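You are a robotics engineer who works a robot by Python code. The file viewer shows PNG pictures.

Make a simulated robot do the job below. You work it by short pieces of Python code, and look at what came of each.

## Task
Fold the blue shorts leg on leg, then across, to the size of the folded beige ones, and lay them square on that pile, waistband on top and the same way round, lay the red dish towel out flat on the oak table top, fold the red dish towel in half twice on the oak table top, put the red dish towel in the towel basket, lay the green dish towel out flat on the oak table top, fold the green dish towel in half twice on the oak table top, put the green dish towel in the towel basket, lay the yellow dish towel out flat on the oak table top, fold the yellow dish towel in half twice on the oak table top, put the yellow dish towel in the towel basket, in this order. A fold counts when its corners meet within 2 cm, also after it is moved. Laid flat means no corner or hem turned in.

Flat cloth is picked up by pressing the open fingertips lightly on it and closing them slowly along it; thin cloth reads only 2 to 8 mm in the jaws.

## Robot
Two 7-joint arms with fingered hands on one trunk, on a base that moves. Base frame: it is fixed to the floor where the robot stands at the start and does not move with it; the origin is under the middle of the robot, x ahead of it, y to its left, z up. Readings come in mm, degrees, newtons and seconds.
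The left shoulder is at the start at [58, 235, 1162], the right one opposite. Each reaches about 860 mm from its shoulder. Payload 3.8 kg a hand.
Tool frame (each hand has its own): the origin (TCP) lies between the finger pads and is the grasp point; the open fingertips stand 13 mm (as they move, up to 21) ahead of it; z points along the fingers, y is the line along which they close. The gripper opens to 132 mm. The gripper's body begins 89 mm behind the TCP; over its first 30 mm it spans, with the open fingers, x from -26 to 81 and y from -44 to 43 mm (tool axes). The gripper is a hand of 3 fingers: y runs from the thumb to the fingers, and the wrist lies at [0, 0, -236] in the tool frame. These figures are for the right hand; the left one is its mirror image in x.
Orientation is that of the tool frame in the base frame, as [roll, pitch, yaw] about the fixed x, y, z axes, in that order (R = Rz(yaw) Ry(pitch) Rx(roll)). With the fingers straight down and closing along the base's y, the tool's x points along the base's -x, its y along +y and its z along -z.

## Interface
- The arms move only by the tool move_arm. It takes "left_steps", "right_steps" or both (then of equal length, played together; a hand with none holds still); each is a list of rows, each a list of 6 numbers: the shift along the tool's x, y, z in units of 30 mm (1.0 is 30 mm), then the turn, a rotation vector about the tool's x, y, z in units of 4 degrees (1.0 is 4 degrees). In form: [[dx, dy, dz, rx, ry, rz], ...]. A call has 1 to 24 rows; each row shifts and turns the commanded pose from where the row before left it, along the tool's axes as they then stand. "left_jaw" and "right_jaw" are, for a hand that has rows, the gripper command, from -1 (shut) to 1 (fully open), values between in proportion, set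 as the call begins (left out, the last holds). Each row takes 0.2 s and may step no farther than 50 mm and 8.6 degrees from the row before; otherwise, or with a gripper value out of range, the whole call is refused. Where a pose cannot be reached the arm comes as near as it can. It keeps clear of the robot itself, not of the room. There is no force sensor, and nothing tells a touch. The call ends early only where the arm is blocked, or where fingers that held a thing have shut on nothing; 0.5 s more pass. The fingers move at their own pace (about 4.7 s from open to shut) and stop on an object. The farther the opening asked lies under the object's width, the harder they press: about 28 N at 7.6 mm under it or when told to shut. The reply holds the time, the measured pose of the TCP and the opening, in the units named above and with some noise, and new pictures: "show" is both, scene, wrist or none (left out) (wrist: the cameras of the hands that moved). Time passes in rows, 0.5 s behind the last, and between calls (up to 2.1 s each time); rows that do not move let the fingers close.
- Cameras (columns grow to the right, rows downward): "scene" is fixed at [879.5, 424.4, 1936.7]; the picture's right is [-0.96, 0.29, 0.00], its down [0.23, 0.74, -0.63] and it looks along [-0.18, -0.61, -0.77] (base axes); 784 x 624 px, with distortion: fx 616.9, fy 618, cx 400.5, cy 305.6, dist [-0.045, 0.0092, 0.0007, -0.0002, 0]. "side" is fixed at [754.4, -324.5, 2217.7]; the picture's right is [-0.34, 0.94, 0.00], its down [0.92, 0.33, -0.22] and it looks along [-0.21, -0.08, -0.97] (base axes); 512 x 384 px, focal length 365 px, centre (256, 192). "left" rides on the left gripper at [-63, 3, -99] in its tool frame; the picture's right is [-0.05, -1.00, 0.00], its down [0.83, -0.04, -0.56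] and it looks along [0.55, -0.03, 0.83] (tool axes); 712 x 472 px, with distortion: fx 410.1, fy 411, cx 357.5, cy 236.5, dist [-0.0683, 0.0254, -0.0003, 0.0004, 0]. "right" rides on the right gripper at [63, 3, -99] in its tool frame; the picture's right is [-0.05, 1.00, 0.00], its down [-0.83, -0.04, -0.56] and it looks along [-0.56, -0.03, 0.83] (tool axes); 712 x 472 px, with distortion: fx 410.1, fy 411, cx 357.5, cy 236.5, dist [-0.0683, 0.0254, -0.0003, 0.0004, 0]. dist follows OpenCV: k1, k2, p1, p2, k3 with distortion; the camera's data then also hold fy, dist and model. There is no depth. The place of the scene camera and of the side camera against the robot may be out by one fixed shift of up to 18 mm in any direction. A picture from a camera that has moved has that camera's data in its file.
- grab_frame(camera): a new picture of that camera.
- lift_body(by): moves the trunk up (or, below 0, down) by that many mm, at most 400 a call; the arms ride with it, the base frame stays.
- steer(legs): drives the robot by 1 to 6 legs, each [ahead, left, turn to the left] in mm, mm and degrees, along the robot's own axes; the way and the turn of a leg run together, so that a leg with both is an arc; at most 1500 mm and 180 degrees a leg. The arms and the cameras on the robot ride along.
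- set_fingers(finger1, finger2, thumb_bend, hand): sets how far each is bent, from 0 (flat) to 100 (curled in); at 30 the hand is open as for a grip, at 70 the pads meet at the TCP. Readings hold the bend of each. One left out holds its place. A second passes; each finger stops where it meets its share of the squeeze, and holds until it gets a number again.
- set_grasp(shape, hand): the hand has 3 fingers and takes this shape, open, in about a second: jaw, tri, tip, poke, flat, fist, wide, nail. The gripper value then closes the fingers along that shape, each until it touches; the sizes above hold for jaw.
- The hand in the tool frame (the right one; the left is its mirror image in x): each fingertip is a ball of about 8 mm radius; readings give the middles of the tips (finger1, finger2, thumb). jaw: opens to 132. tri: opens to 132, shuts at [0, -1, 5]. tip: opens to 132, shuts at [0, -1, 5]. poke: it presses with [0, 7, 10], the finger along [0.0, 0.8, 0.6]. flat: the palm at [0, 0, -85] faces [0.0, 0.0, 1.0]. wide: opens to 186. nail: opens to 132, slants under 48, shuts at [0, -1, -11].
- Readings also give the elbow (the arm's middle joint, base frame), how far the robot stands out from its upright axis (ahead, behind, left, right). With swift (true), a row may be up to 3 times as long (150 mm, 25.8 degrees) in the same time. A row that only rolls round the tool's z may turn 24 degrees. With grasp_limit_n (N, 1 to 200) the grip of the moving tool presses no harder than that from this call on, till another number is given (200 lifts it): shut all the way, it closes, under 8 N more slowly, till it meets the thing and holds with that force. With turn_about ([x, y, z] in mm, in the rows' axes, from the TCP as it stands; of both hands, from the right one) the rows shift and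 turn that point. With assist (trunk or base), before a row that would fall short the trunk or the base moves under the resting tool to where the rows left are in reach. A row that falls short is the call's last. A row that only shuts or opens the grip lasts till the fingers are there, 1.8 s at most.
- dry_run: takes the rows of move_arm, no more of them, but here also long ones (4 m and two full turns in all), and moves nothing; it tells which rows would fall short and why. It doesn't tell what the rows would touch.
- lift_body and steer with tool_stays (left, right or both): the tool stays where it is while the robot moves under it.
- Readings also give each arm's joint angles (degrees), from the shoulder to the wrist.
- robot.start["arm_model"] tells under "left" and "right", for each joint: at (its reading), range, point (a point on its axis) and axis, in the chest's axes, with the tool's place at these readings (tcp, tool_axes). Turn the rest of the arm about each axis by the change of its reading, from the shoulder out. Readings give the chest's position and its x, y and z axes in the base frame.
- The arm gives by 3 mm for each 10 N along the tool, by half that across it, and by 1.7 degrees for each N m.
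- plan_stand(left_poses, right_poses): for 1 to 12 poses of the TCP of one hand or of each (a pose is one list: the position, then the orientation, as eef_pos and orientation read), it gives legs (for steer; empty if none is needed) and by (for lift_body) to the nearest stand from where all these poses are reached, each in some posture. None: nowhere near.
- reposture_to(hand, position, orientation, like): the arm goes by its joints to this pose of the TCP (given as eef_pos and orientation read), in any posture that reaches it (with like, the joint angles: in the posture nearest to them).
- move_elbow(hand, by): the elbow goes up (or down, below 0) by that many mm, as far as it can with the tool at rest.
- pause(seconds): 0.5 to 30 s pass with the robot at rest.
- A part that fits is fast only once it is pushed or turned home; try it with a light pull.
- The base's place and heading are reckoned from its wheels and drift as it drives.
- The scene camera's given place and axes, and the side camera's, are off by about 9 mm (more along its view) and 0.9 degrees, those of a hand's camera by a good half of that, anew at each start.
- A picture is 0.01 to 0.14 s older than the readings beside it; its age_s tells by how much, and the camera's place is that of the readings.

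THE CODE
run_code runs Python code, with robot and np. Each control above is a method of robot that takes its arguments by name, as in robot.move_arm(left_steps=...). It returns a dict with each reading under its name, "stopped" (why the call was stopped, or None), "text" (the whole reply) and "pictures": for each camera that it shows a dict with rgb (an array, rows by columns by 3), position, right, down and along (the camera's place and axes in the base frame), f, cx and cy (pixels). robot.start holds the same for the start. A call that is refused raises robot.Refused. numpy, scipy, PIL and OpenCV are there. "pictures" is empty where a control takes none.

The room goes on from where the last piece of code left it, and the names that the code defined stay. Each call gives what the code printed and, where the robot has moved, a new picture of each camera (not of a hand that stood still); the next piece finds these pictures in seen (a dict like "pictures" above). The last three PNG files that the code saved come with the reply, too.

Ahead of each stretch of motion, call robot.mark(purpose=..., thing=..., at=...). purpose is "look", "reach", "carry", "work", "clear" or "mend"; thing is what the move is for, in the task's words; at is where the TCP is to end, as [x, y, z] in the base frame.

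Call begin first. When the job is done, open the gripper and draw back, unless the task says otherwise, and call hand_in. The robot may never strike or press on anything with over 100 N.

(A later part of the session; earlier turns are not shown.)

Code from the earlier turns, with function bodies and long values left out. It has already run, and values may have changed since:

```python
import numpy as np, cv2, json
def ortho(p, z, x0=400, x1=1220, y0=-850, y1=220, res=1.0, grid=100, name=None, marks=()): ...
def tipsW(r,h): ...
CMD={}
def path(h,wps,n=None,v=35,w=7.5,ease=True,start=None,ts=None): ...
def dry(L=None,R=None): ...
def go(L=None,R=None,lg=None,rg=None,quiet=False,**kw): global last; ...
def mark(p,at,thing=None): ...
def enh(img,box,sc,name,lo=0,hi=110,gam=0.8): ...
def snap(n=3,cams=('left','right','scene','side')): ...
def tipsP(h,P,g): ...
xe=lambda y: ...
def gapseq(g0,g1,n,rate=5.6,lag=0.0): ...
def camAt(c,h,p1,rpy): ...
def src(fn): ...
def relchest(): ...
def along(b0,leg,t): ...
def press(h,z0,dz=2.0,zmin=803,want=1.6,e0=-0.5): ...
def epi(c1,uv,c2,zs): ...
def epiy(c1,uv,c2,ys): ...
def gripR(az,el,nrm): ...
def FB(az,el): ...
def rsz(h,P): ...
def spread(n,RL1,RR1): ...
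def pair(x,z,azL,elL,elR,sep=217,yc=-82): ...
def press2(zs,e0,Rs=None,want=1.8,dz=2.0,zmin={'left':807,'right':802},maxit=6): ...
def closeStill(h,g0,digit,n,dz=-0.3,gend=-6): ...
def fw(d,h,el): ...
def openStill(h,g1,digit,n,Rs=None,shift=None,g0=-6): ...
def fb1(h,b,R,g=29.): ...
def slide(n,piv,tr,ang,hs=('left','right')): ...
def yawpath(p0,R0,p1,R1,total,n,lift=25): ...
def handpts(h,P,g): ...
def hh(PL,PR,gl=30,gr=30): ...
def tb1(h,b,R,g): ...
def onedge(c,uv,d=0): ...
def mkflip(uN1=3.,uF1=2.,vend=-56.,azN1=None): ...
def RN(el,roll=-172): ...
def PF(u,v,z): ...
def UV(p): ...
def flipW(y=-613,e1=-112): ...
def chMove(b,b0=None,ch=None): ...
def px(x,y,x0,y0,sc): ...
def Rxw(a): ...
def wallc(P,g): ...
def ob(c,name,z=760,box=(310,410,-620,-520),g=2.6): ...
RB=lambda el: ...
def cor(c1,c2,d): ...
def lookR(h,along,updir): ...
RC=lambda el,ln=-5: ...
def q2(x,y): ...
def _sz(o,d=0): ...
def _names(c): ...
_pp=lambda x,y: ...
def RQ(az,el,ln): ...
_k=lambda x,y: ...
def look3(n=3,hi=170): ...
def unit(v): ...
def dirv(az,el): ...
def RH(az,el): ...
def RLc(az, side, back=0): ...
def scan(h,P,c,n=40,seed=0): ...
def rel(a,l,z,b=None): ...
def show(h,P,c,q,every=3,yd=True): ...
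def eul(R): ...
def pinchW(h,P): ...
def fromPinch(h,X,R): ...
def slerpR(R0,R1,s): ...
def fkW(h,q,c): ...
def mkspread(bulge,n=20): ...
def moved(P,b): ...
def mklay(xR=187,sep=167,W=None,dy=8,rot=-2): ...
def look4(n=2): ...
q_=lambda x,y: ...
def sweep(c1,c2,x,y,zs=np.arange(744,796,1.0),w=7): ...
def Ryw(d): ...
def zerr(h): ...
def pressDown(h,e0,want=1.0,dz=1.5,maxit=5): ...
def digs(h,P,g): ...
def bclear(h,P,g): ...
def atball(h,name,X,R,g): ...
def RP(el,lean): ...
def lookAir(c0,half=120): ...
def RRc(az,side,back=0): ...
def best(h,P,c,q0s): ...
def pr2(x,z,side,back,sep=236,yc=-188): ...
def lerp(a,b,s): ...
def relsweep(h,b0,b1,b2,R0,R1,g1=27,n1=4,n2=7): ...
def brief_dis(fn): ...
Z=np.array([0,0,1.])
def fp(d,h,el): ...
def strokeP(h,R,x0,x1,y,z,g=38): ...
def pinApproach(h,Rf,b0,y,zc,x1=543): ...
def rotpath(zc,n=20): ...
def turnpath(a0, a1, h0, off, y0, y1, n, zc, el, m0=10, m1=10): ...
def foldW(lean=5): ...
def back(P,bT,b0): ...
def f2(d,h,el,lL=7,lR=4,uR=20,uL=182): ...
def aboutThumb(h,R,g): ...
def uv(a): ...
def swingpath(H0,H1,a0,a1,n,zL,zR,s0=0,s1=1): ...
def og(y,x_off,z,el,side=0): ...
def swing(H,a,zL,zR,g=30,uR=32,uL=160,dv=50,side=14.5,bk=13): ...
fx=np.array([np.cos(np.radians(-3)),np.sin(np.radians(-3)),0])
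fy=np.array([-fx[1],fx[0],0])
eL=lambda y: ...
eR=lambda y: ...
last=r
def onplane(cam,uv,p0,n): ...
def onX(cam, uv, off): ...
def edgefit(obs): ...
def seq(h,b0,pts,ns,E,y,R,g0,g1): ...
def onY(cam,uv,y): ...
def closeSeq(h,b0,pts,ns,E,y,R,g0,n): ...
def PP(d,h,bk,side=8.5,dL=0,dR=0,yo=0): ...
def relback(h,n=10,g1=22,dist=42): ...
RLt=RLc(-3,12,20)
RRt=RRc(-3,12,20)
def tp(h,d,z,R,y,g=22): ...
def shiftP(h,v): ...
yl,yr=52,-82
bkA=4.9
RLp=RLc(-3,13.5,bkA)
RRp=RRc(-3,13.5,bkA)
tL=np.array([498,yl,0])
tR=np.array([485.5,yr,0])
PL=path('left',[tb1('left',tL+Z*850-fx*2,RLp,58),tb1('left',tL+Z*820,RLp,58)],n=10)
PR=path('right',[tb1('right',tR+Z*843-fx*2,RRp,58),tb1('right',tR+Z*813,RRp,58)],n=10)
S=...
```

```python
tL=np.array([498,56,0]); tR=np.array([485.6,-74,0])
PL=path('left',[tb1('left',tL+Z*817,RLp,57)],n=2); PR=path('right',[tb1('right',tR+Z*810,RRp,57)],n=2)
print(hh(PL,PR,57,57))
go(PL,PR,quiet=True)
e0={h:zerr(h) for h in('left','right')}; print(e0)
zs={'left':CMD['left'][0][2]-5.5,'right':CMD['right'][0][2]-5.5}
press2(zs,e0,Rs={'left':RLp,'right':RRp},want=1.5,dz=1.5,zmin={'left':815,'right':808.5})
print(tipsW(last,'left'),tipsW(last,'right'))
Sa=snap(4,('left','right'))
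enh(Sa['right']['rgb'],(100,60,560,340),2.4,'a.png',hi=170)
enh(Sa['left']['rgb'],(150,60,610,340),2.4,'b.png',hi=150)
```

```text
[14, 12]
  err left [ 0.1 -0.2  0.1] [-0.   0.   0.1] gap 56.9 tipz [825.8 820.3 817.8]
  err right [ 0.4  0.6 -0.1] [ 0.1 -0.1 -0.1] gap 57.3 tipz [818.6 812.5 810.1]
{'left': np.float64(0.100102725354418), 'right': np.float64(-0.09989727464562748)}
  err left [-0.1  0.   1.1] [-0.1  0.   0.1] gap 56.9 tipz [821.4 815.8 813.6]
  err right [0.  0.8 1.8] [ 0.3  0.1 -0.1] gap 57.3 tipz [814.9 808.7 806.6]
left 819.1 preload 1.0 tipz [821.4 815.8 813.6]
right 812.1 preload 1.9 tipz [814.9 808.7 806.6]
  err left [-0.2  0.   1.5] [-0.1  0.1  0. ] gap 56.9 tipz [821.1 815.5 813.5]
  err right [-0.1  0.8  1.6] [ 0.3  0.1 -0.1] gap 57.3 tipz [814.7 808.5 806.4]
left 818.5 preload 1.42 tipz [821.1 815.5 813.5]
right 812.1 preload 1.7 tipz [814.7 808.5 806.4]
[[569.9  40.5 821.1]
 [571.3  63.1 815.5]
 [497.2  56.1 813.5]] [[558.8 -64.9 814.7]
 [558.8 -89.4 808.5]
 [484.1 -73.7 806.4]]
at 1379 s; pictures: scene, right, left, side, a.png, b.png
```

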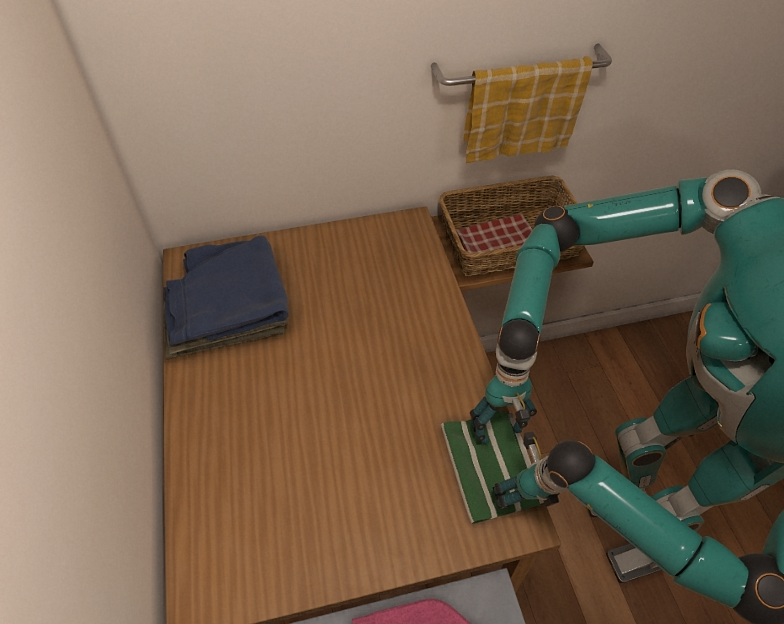

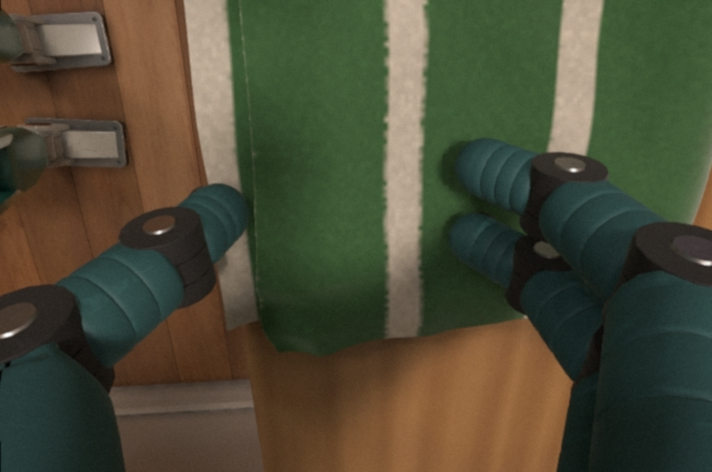

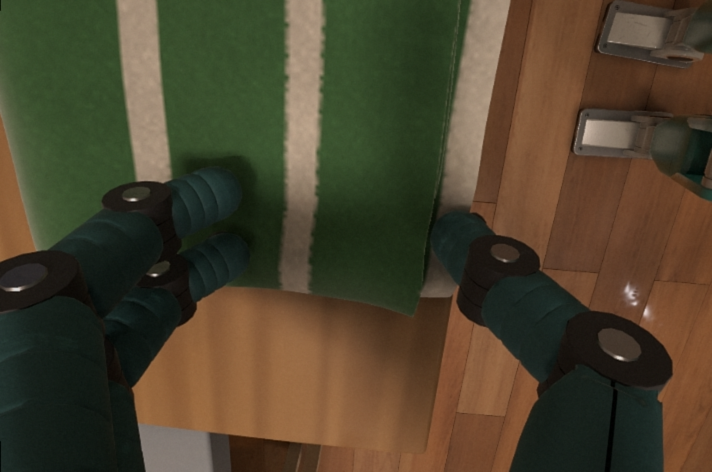

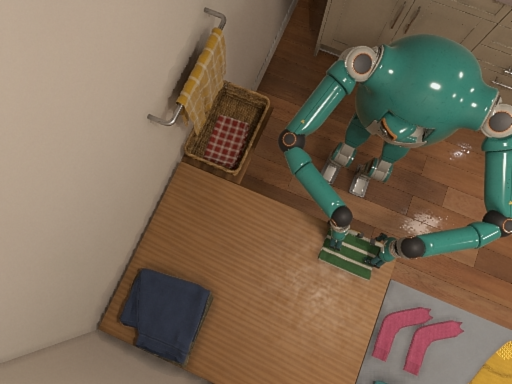

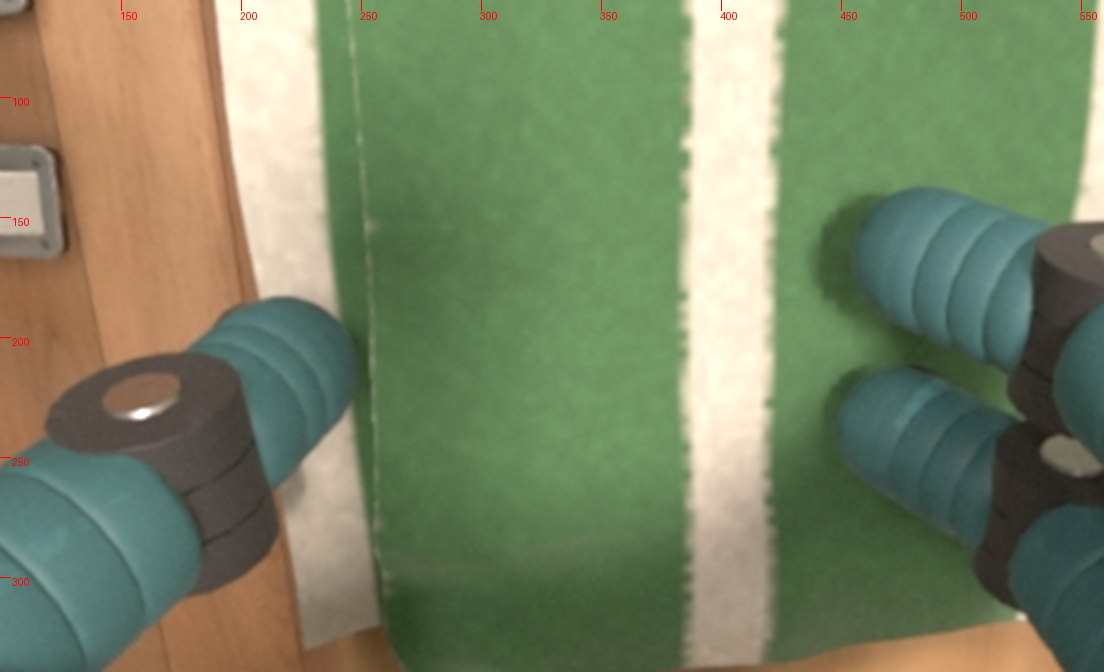

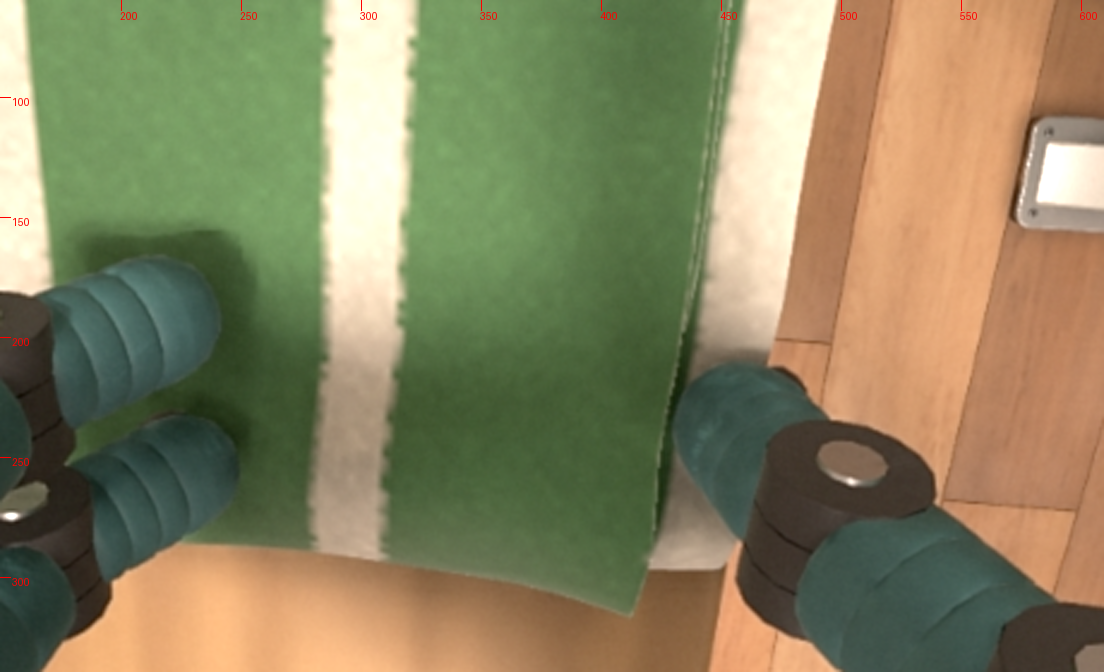

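```python
def cmdThumb(h,g): return tipsP(h,CMD[h],g)[2]
bL,bR=cmdThumb('left',57),cmdThumb('right',57)
gs=gapseq(57,44,4,lag=0.3)
PL=[tb1('left',bL,RLc(-3,13.5,4.9+0.25*(i+1)),g) for i,g in enumerate(gs)]; PR=[tb1('right',bR,RRc(-3,13.5,4.9+0.25*(i+1)),g) for i,g in enumerate(gs)]
print(PL[0][0],CMD['left'][0])
go(PL,PR,lg=44,rg=44)
print(tipsW(last,'left'),tipsW(last,'right'))
Sb=snap(4)
enh(Sb['right']['rgb'],(100,60,560,380),2.4,'a.png',hi=170)
enh(Sb['left']['rgb'],(150,60,610,380),2.4,'b.png',hi=150)
ortho(Sb['scene'],808,x0=440,x1=680,y0=-150,y1=120,res=0.25,grid=20,name='c.png')
```

```text
[531.8  55.3 818.6] [534.3  55.2 818.5]
t 1380.4 stopped None base [-6.8, 3.6, -4.9] chest [4.5, -1.3, 1146.5] trunk [-442.0, 40.0]
  left [526.8, 55.8, 819.2] [173.8, 13.5, 85.6] gap 21.8 q [ 73.  47. -55.  94.  72. -79.  59.] el [ 344.  363. 1041.]
  right [511.3, -76.1, 813.1] [174.9, -13.4, 88.2] gap 30.4 q [ 79.  38. -61.  88.  73. -77.  60.] el [ 307. -367. 1045.]
  err left [-0.4  0.2  0.6] [-0.1 -0.1  0. ] gap 21.8 tipz [820.8 815.8 816.9]
  err right [-3.4  0.5  0.9] [0.  0.9 0. ] gap 30.4 tipz [813.6 808.4 806.5]
[[540.6  42.9 820.8]
 [542.3  65.9 815.8]
 [514.4  55.8 816.9]] [[529.  -64.6 813.6]
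 [527.4 -88.2 808.4]
 [484.6 -74.1 806.5]]
at 1381 s; pictures: scene, right, left, side, a.png, b.png, c.png
```

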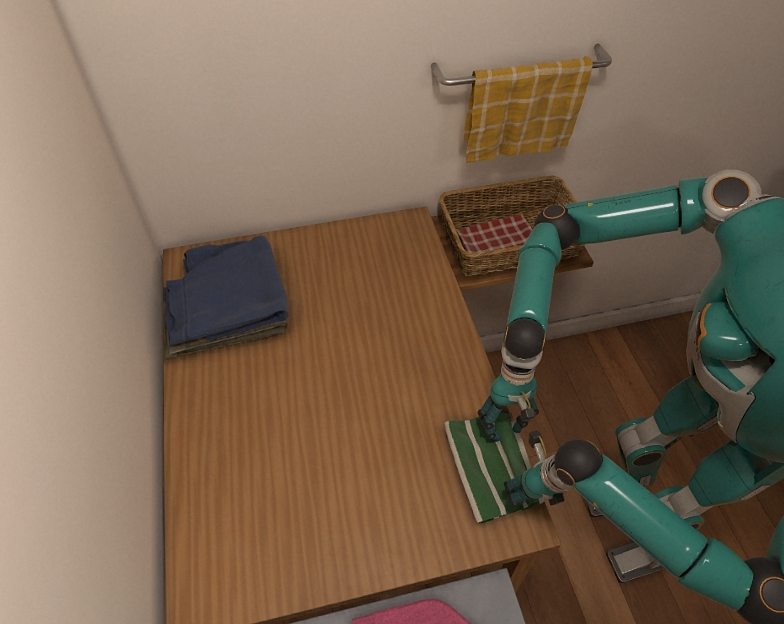

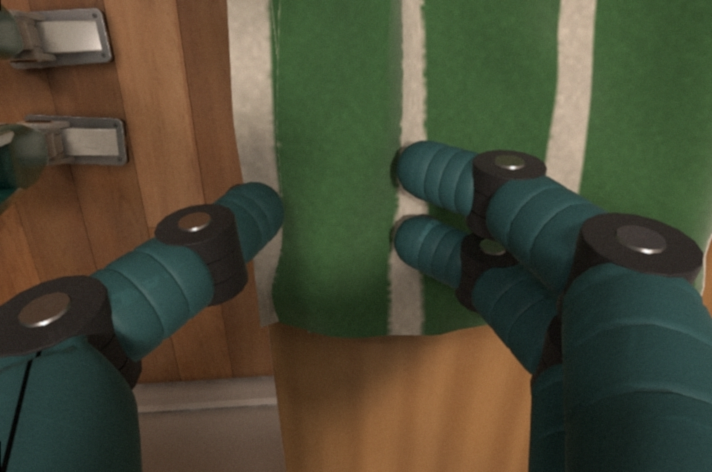

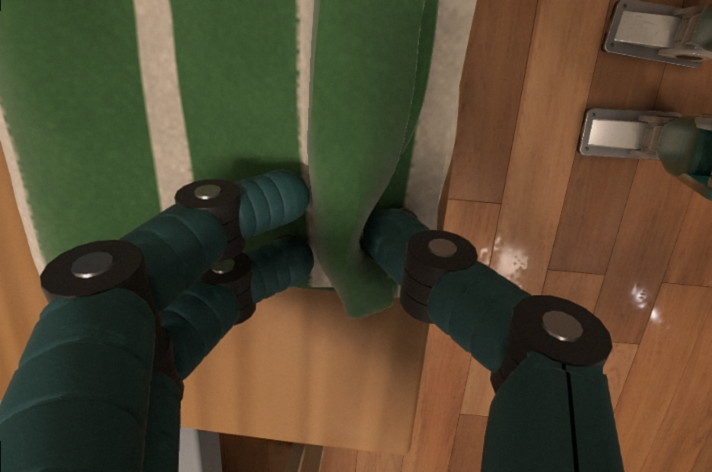

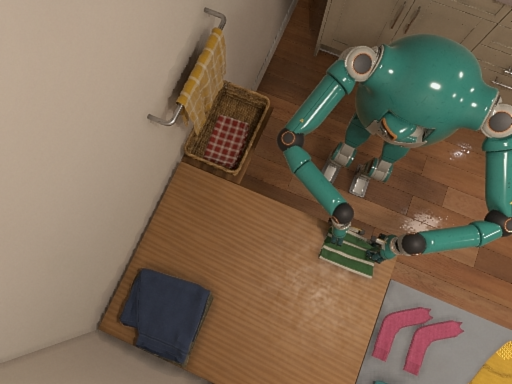

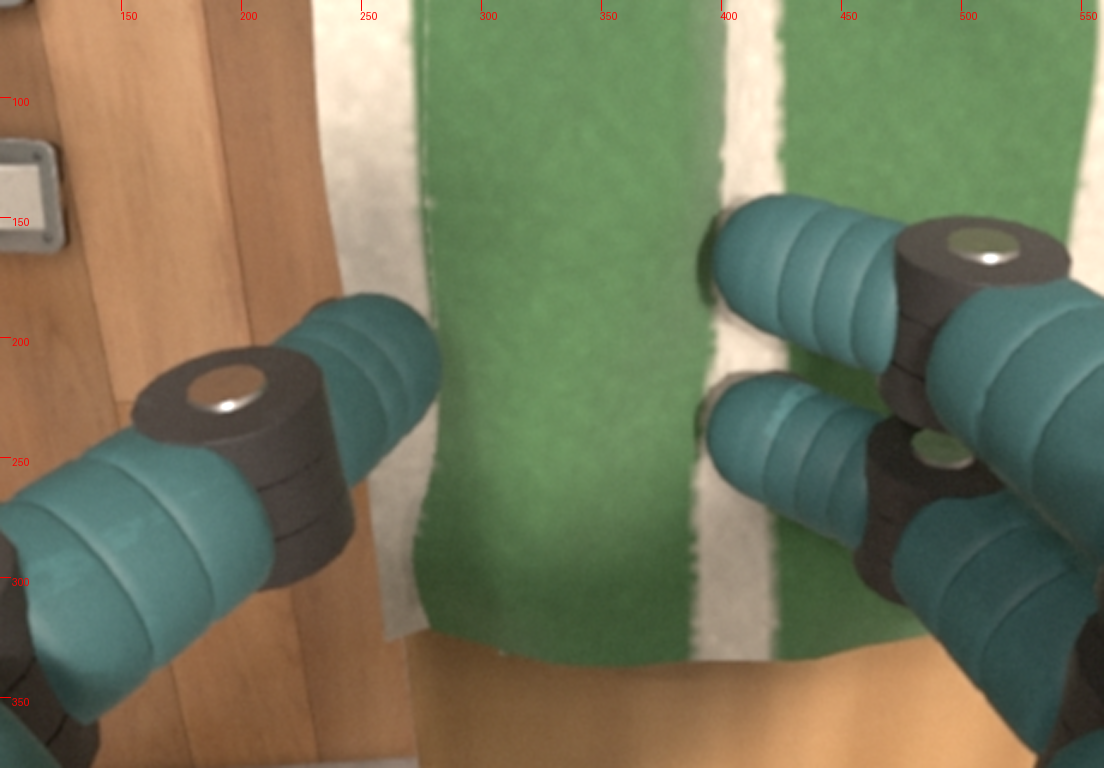

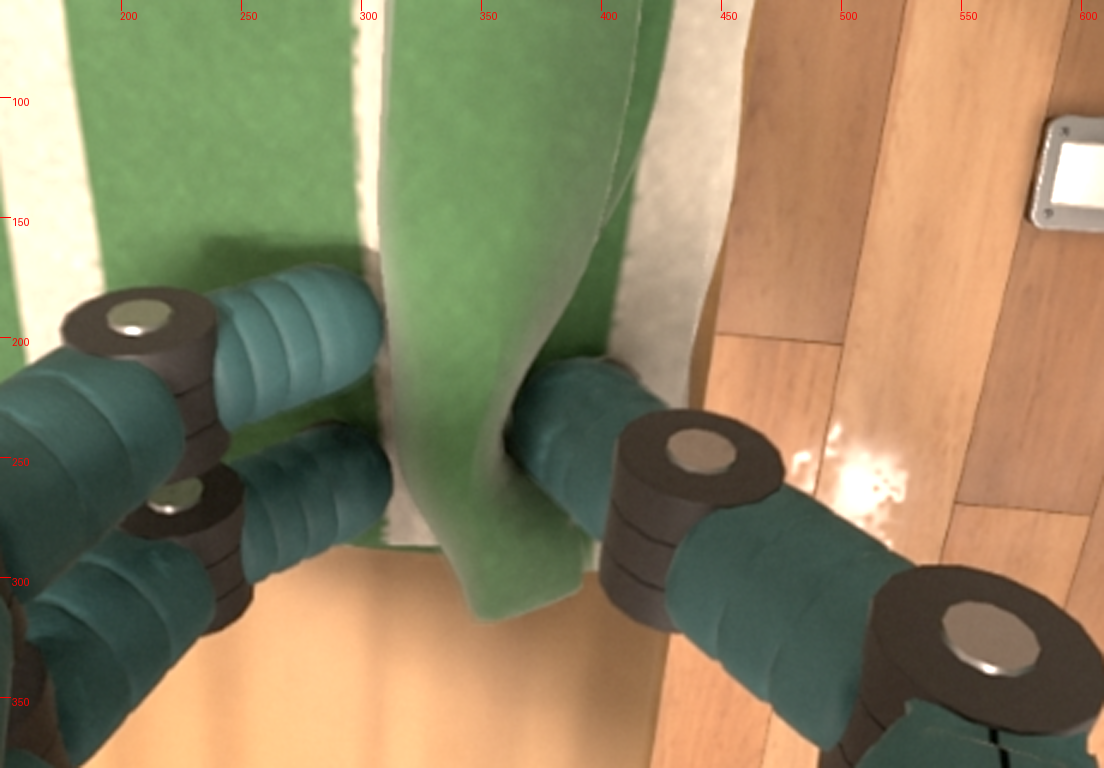

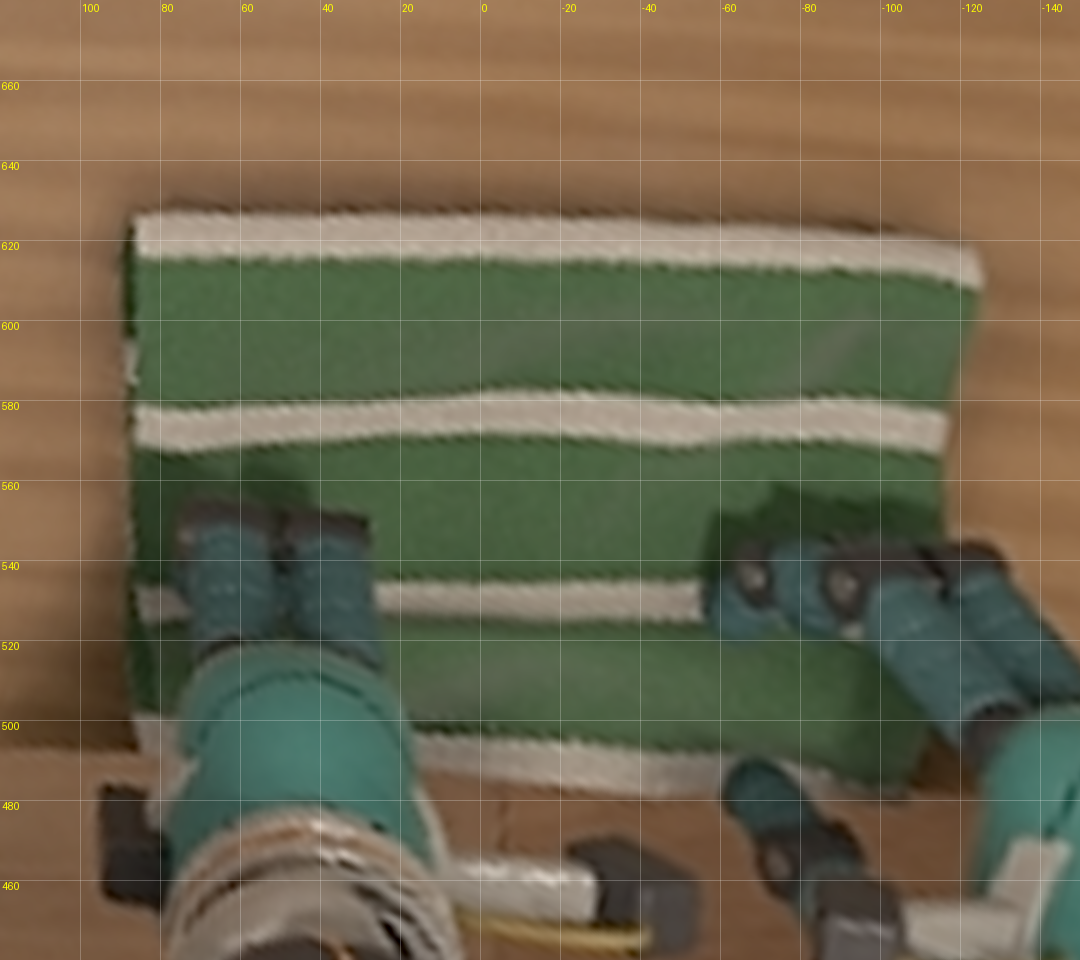

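```python
def fstill(h,g0,g1,n,R0,R1):
    T=tipsW(last,h); b=(T[0]+T[1])/2; gs=gapseq(g0,g1,n,lag=0.3)
    return [fb1(h,b,slerpR(R0,R1,min(1,(i+1)/3)),g) for i,g in enumerate(gs)]
PL=fstill('left',10,44,7,CMD['left'][1],RLc(-3,13.5,-8)); PR=fstill('right',27,44,7,CMD['right'][1],RRc(-3,13.5,-8))
PL+=path('left',[(PL[-1][0]+Z*45+fy*8,RLc(-3,12,10))],n=5,start=PL[-1]); PR+=path('right',[(PR[-1][0]+Z*45-fy*14,RRc(-3,12,10))],n=5,start=PR[-1])
print(rsz('left',PL),hh(PL,PR,44,44))
go(PL,PR,lg=50,rg=50)
S=snap(6)
ortho(S['right'],803,x0=460,x1=560,y0=-140,y1=-40,res=0.11,grid=10,name='a.png')
ortho(S['left'],810,x0=470,x1=570,y0=10,y1=110,res=0.11,grid=10,name='b.png')
ortho(S['scene'],808,x0=440,x1=680,y0=-150,y1=120,res=0.25,grid=20,name='c.png')
```

```text
([4, 3, 3, 3, 3, 3, 1, 6, 11, 11, 11, 6], [4.6, 4.6, 4.6, 0.0, 0.0, 0.0, 0.0, 2.3, 4.5, 4.5, 4.5, 2.3]) [15, 14, 14, 14, 13, 13, 13, 15, 19, 23, 27, 29]
t 1384.2 stopped None base [-6.8, 3.6, -4.8] chest [5.6, -1.2, 1146.5] trunk [-442.0, 40.0]
  left [512.7, 64.3, 872.3] [169.7, 12.0, 84.9] gap 49.9 q [ 75.  52. -52. 105.  72. -83.  65.] el [ 343.  383. 1064.]
  right [498.7, -89.7, 864.5] [169.8, -12.0, 89.1] gap 49.9 q [ 81.  44. -59. 100.  71. -81.  67.] el [ 302. -393. 1068.]
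  err left [ 0.1 -0.6  0.4] [-0.2 -0.1  0. ] gap 49.9 tipz [876.2 870.7 862.2]
  err right [ 0.6  0.3 -0.2] [ 0.2  0.  -0. ] gap 49.9 tipz [867.1 861.5 855. ]
at 1384 s; pictures: scene, right, left, side, a.png, b.png, c.png
```

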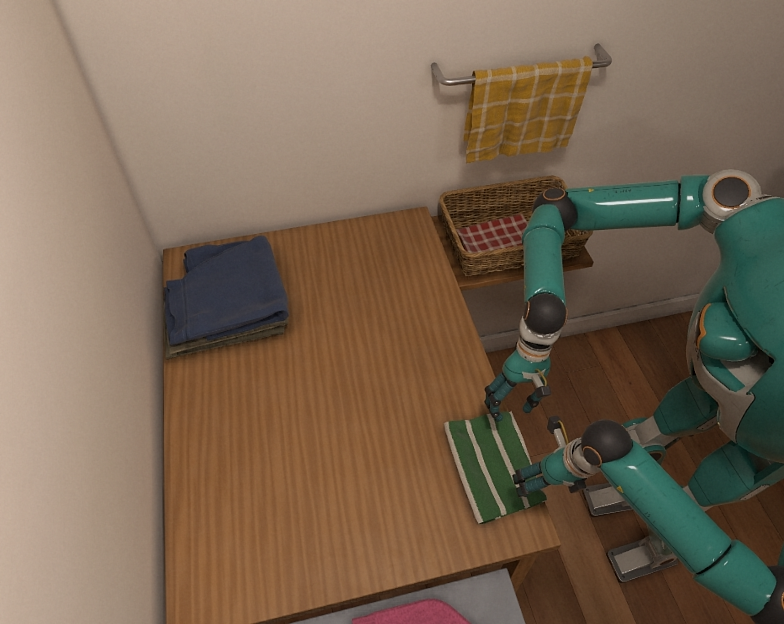

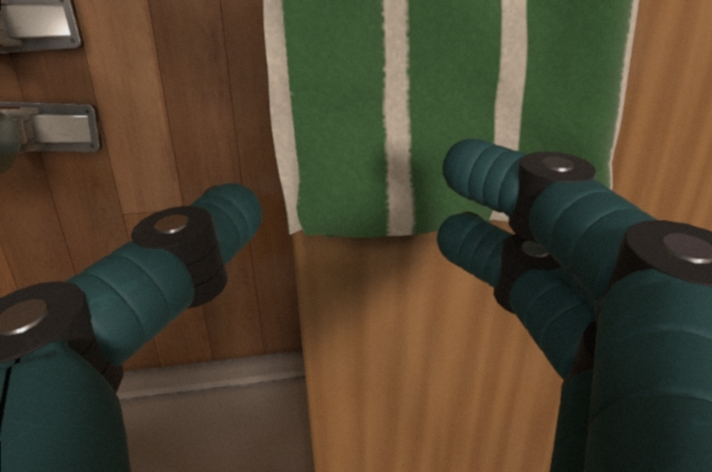

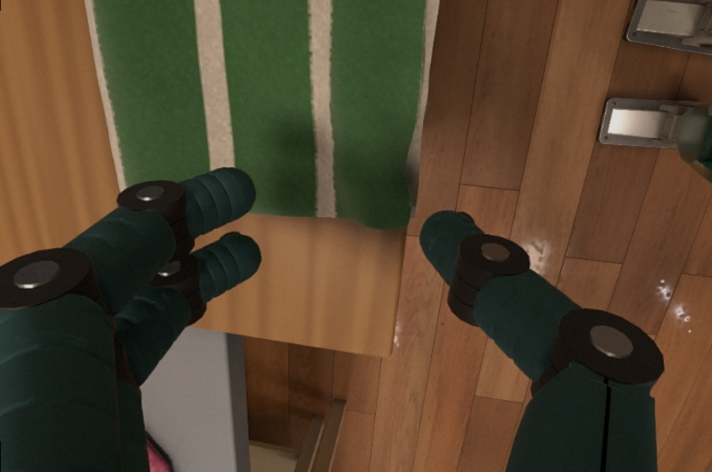

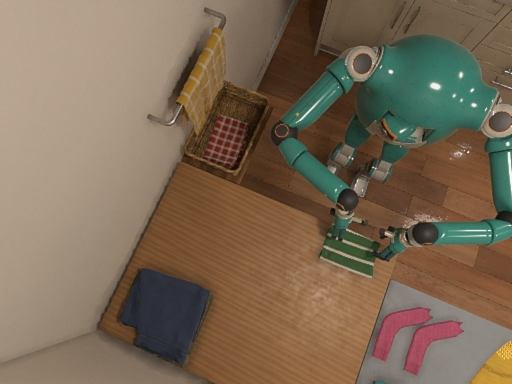

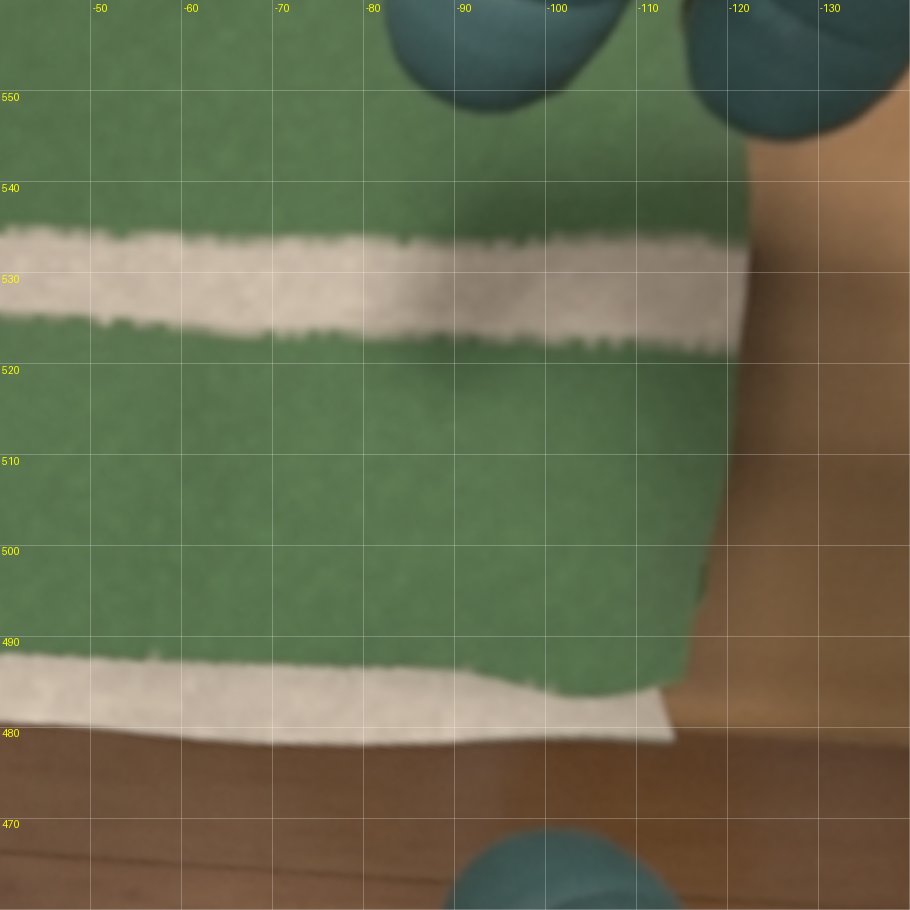

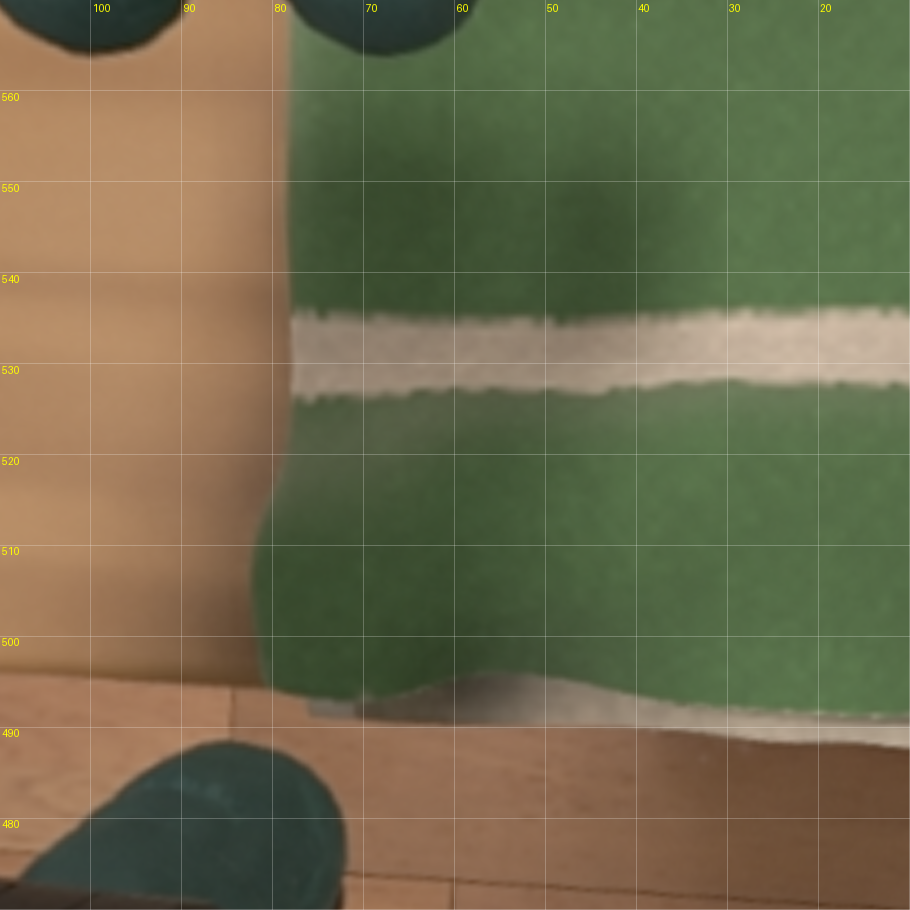

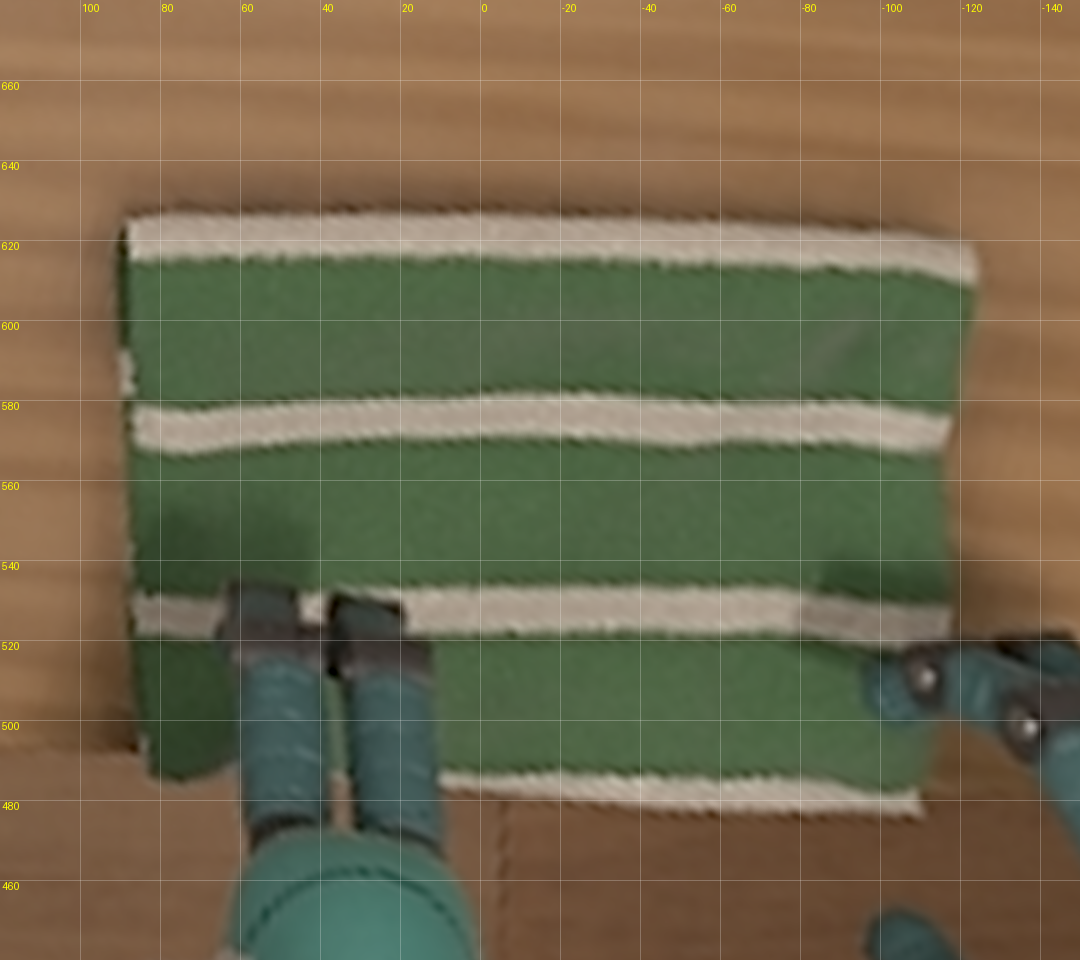

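```python
RLt=RLc(-3,12,20); RRt=RRc(-3,12,20); yl,yr=50,-88
PL=path('left',[tp('left',52,845,RLt,yl),tp('left',54,820,RLt,yl)],n=8); PR=path('right',[tp('right',52,838,RRt,yr),tp('right',54,813,RRt,yr)],n=8)
PL=[tb1('left',tipsP('left',p,22)[2],p[1],50) if False else p for p in PL]
def tp(h,d,z,R,y,g=50): return tb1(h,[xe(y)+(6.5 if h=='left' else 2)+d,y,z],R,g)
PL=path('left',[tp('left',50,848,RLt,yl),tp('left',54,820,RLt,yl)],n=8); PR=path('right',[tp('right',50,841,RRt,yr),tp('right',54,813,RRt,yr)],n=8)
mark('reach',PR[-1][0])
go(PL,PR,quiet=True)
e0={h:zerr(h) for h in('left','right')}; print(e0)
zs={'left':CMD['left'][0][2]-7.5,'right':CMD['right'][0][2]-8}
press2(zs,e0,Rs={'left':RLt,'right':RRt},want=1.9,dz=1.5,zmin={'left':820,'right':813})
print(tipsW(last,'left'),tipsW(last,'right'))
```

```text
err left [ 0.1 -0.2  0.2] [-0.  -0.1 -0. ] gap 49.9 tipz [845.3 840.1 820.3]
  err right [ 0.4 -0.1 -0.7] [ 0.1 -0.2  0. ] gap 49.9 tipz [836.2 831.1 812.8]
{'left': np.float64(0.1826020479898034), 'right': np.float64(-0.7173979520101739)}
  err left [-0.8  0.2  0.8] [-0.  0. -0.] gap 49.5 tipz [838.3 833.2 814.2]
  err right [-0.2  0.2  2.3] [ 0.2 -0.1  0. ] gap 49.5 tipz [831.1 826.  807.7]
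left 828.1 preload 0.6 tipz [838.3 833.2 814.2]
right 820.6 preload 3.0 tipz [831.1 826.  807.7]
  err left [-0.7  0.1  1.9] [-0.   0.1 -0.1] gap 48.8 tipz [837.8 832.6 813.7]
  err right [-0.3  0.2  2.4] [0.2 0.  0. ] gap 49.1 tipz [831.2 826.1 807.8]
left 826.5 preload 1.73 tipz [837.8 832.6 813.7]
right 820.6 preload 3.1 tipz [831.2 826.1 807.8]
[[607.5  35.3 837.8]
 [610.7  58.6 832.6]
 [547.   51.  813.7]] [[ 597.4  -79.8  831.2]
 [ 599.2 -103.1  826.1]
 [ 535.7  -87.4  807.8]]
at 1387 s; pictures: scene, right, left, side
```

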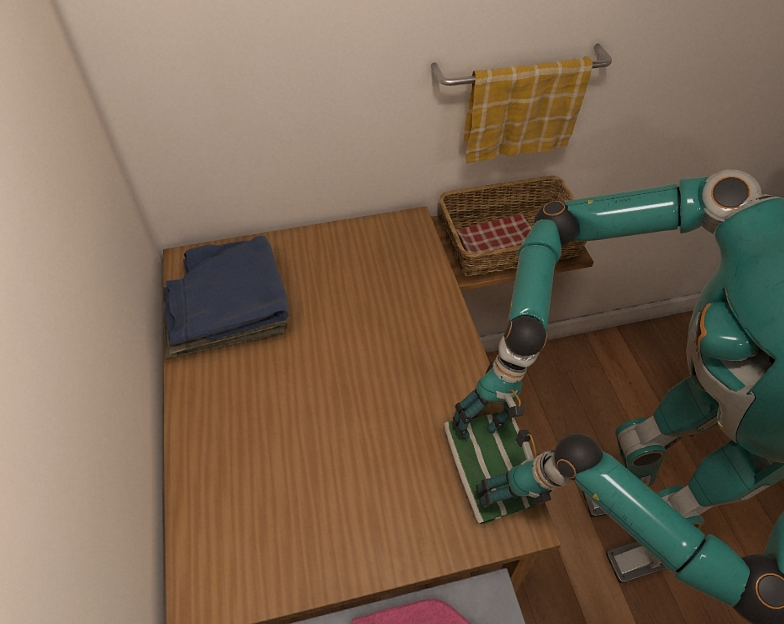

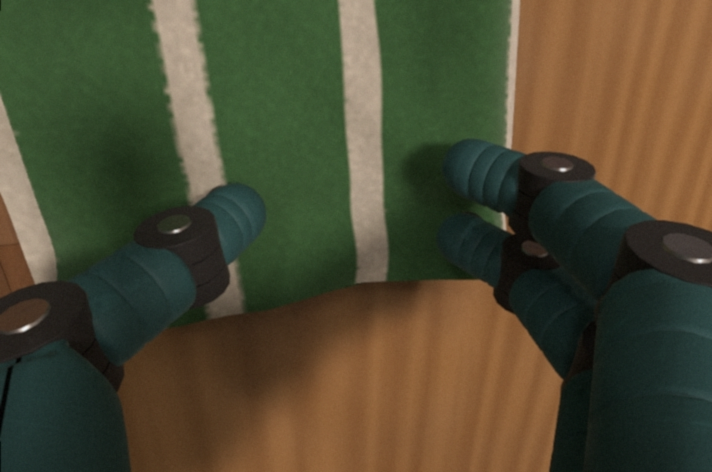

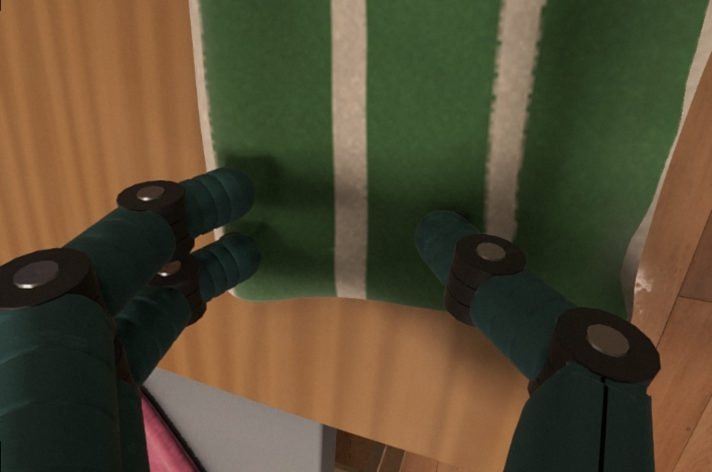

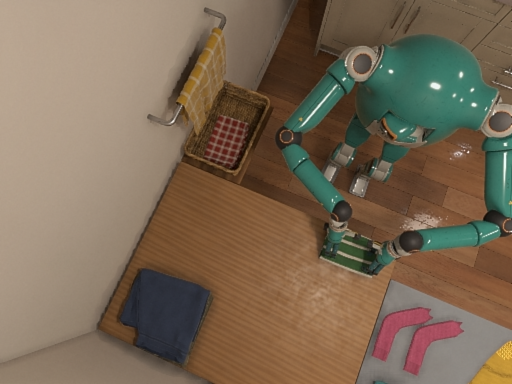

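```python
import inspect
S=snap(3)
print(type(S), S.keys() if isinstance(S,dict) else None)
from PIL import Image
for k in ['left','right']:
    Image.fromarray(np.clip(S[k]['rgb'],0,255).astype(np.uint8)).save(f'/tmp/{k}.png')
ortho(S['scene'],803,380,760,-260,200,res=0.5,grid=50,name='/tmp/o.png')
print(tipsW(last,'left'),tipsW(last,'right'))
print(tp('left',0,810,RLt,51), tp('right',0,805,RRt,-87))
```

```text
<class 'dict'> dict_keys(['left', 'right', 'scene', 'side'])
[[607.5  35.3 837.8]
 [610.7  58.6 832.6]
 [547.   51.  813.7]] [[ 597.4  -79.8  831.2]
 [ 599.2 -103.1  826.1]
 [ 535.7  -87.4  807.8]]
(array([523.4,  50.4, 825.6]), array([[ 0.1,  0.9,  0.3],
       [ 1. , -0. , -0.2],
       [-0.2,  0.3, -0.9]])) (array([511.6, -89.5, 820.6]), array([[-0. ,  0.9,  0.3],
       [ 1. , -0. ,  0.2],
       [ 0.2,  0.3, -0.9]]))
at 1387 s; pictures: left.png, right.png, o.png
```

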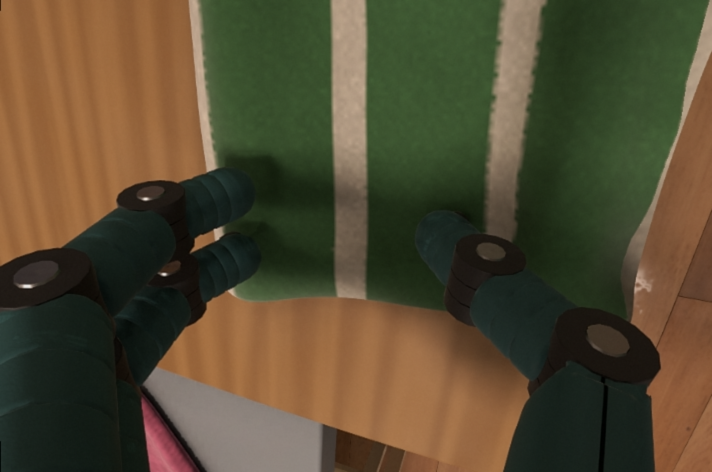

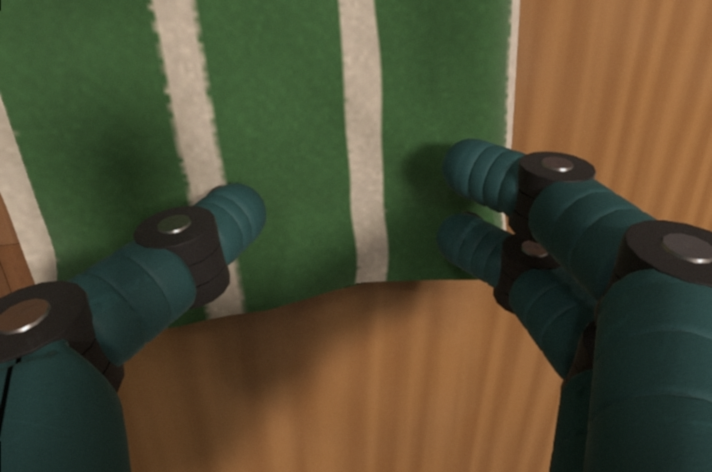

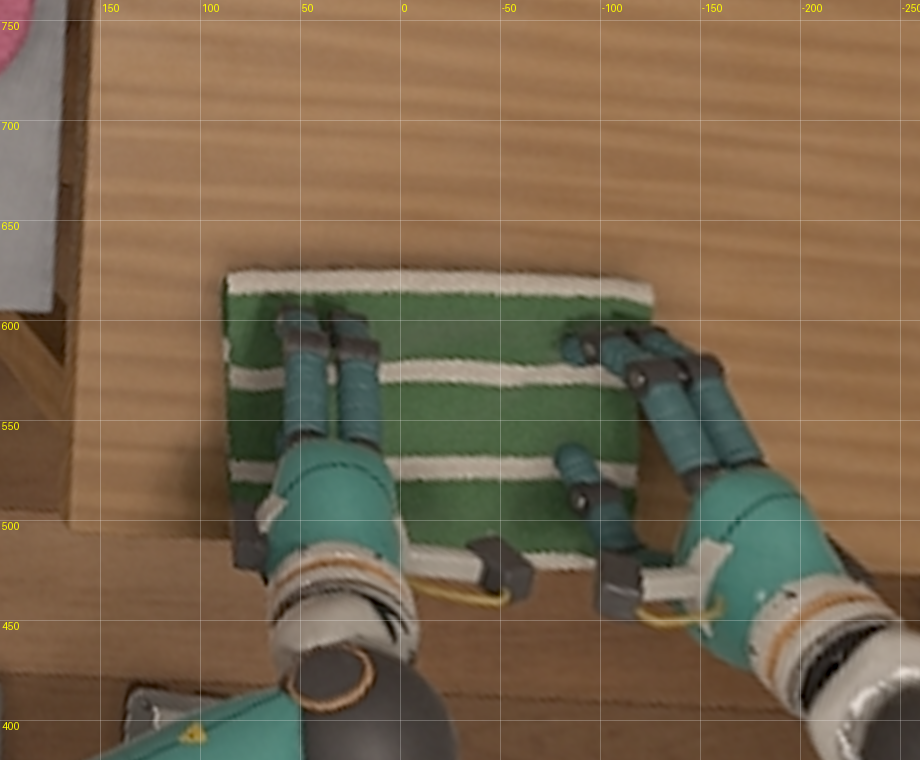

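```python
TH='green dish towel'
pL,RL_=CMD['left']; pR,RR_=CMD['right']
d=28
PL=path('left',[(pL-fx*d,RL_)],n=7); PR=path('right',[(pR-fx*d,RR_)],n=7)
mark('work',list(PR[-1][0]))
go(PL,PR)
print(tipsW(last,'left'),tipsW(last,'right'), zerr('left'), zerr('right'))
S=snap(3)
for k in ['left','right']:
    Image.fromarray(np.clip(S[k]['rgb'],0,255).astype(np.uint8)).save(f'/tmp/{k}.png')
ortho(S['scene'],803,380,760,-260,200,res=0.5,grid=50,name='/tmp/o.png')
```

```text
t 1389.1 stopped None base [-6.8, 3.6, -4.8] chest [4.8, -1.4, 1146.7] trunk [-442.0, 40.0]
  left [550.5, 50.8, 829.3] [159.5, 11.4, 82.9] gap 49.5 q [ 71.  48. -56. 102.  57. -74.  65.] el [ 339.  371. 1039.]
  right [538.9, -88.5, 823.8] [159.3, -11.5, 91.2] gap 50.3 q [ 78.  42. -63.  97.  58. -71.  66.] el [ 298. -387. 1048.]
  err left [ 1.1 -0.1  2.8] [-0.1 -0.1  0.1] gap 49.5 tipz [838.8 833.6 814.6]
  err right [1.3 0.5 3.2] [ 0.2 -0.3 -0. ] gap 50.3 tipz [832.1 827.  807.8]
[[581.3  36.7 838.8]
 [584.5  60.  833.6]
 [519.8  51.5 814.6]] [[ 571.   -78.   832.1]
 [ 572.8 -101.3  827. ]
 [ 508.4  -85.6  807.8]] 2.8076020479898034 3.1826020479898034
at 1389 s; pictures: scene, right, left, side, left.png, right.png, o.png
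```

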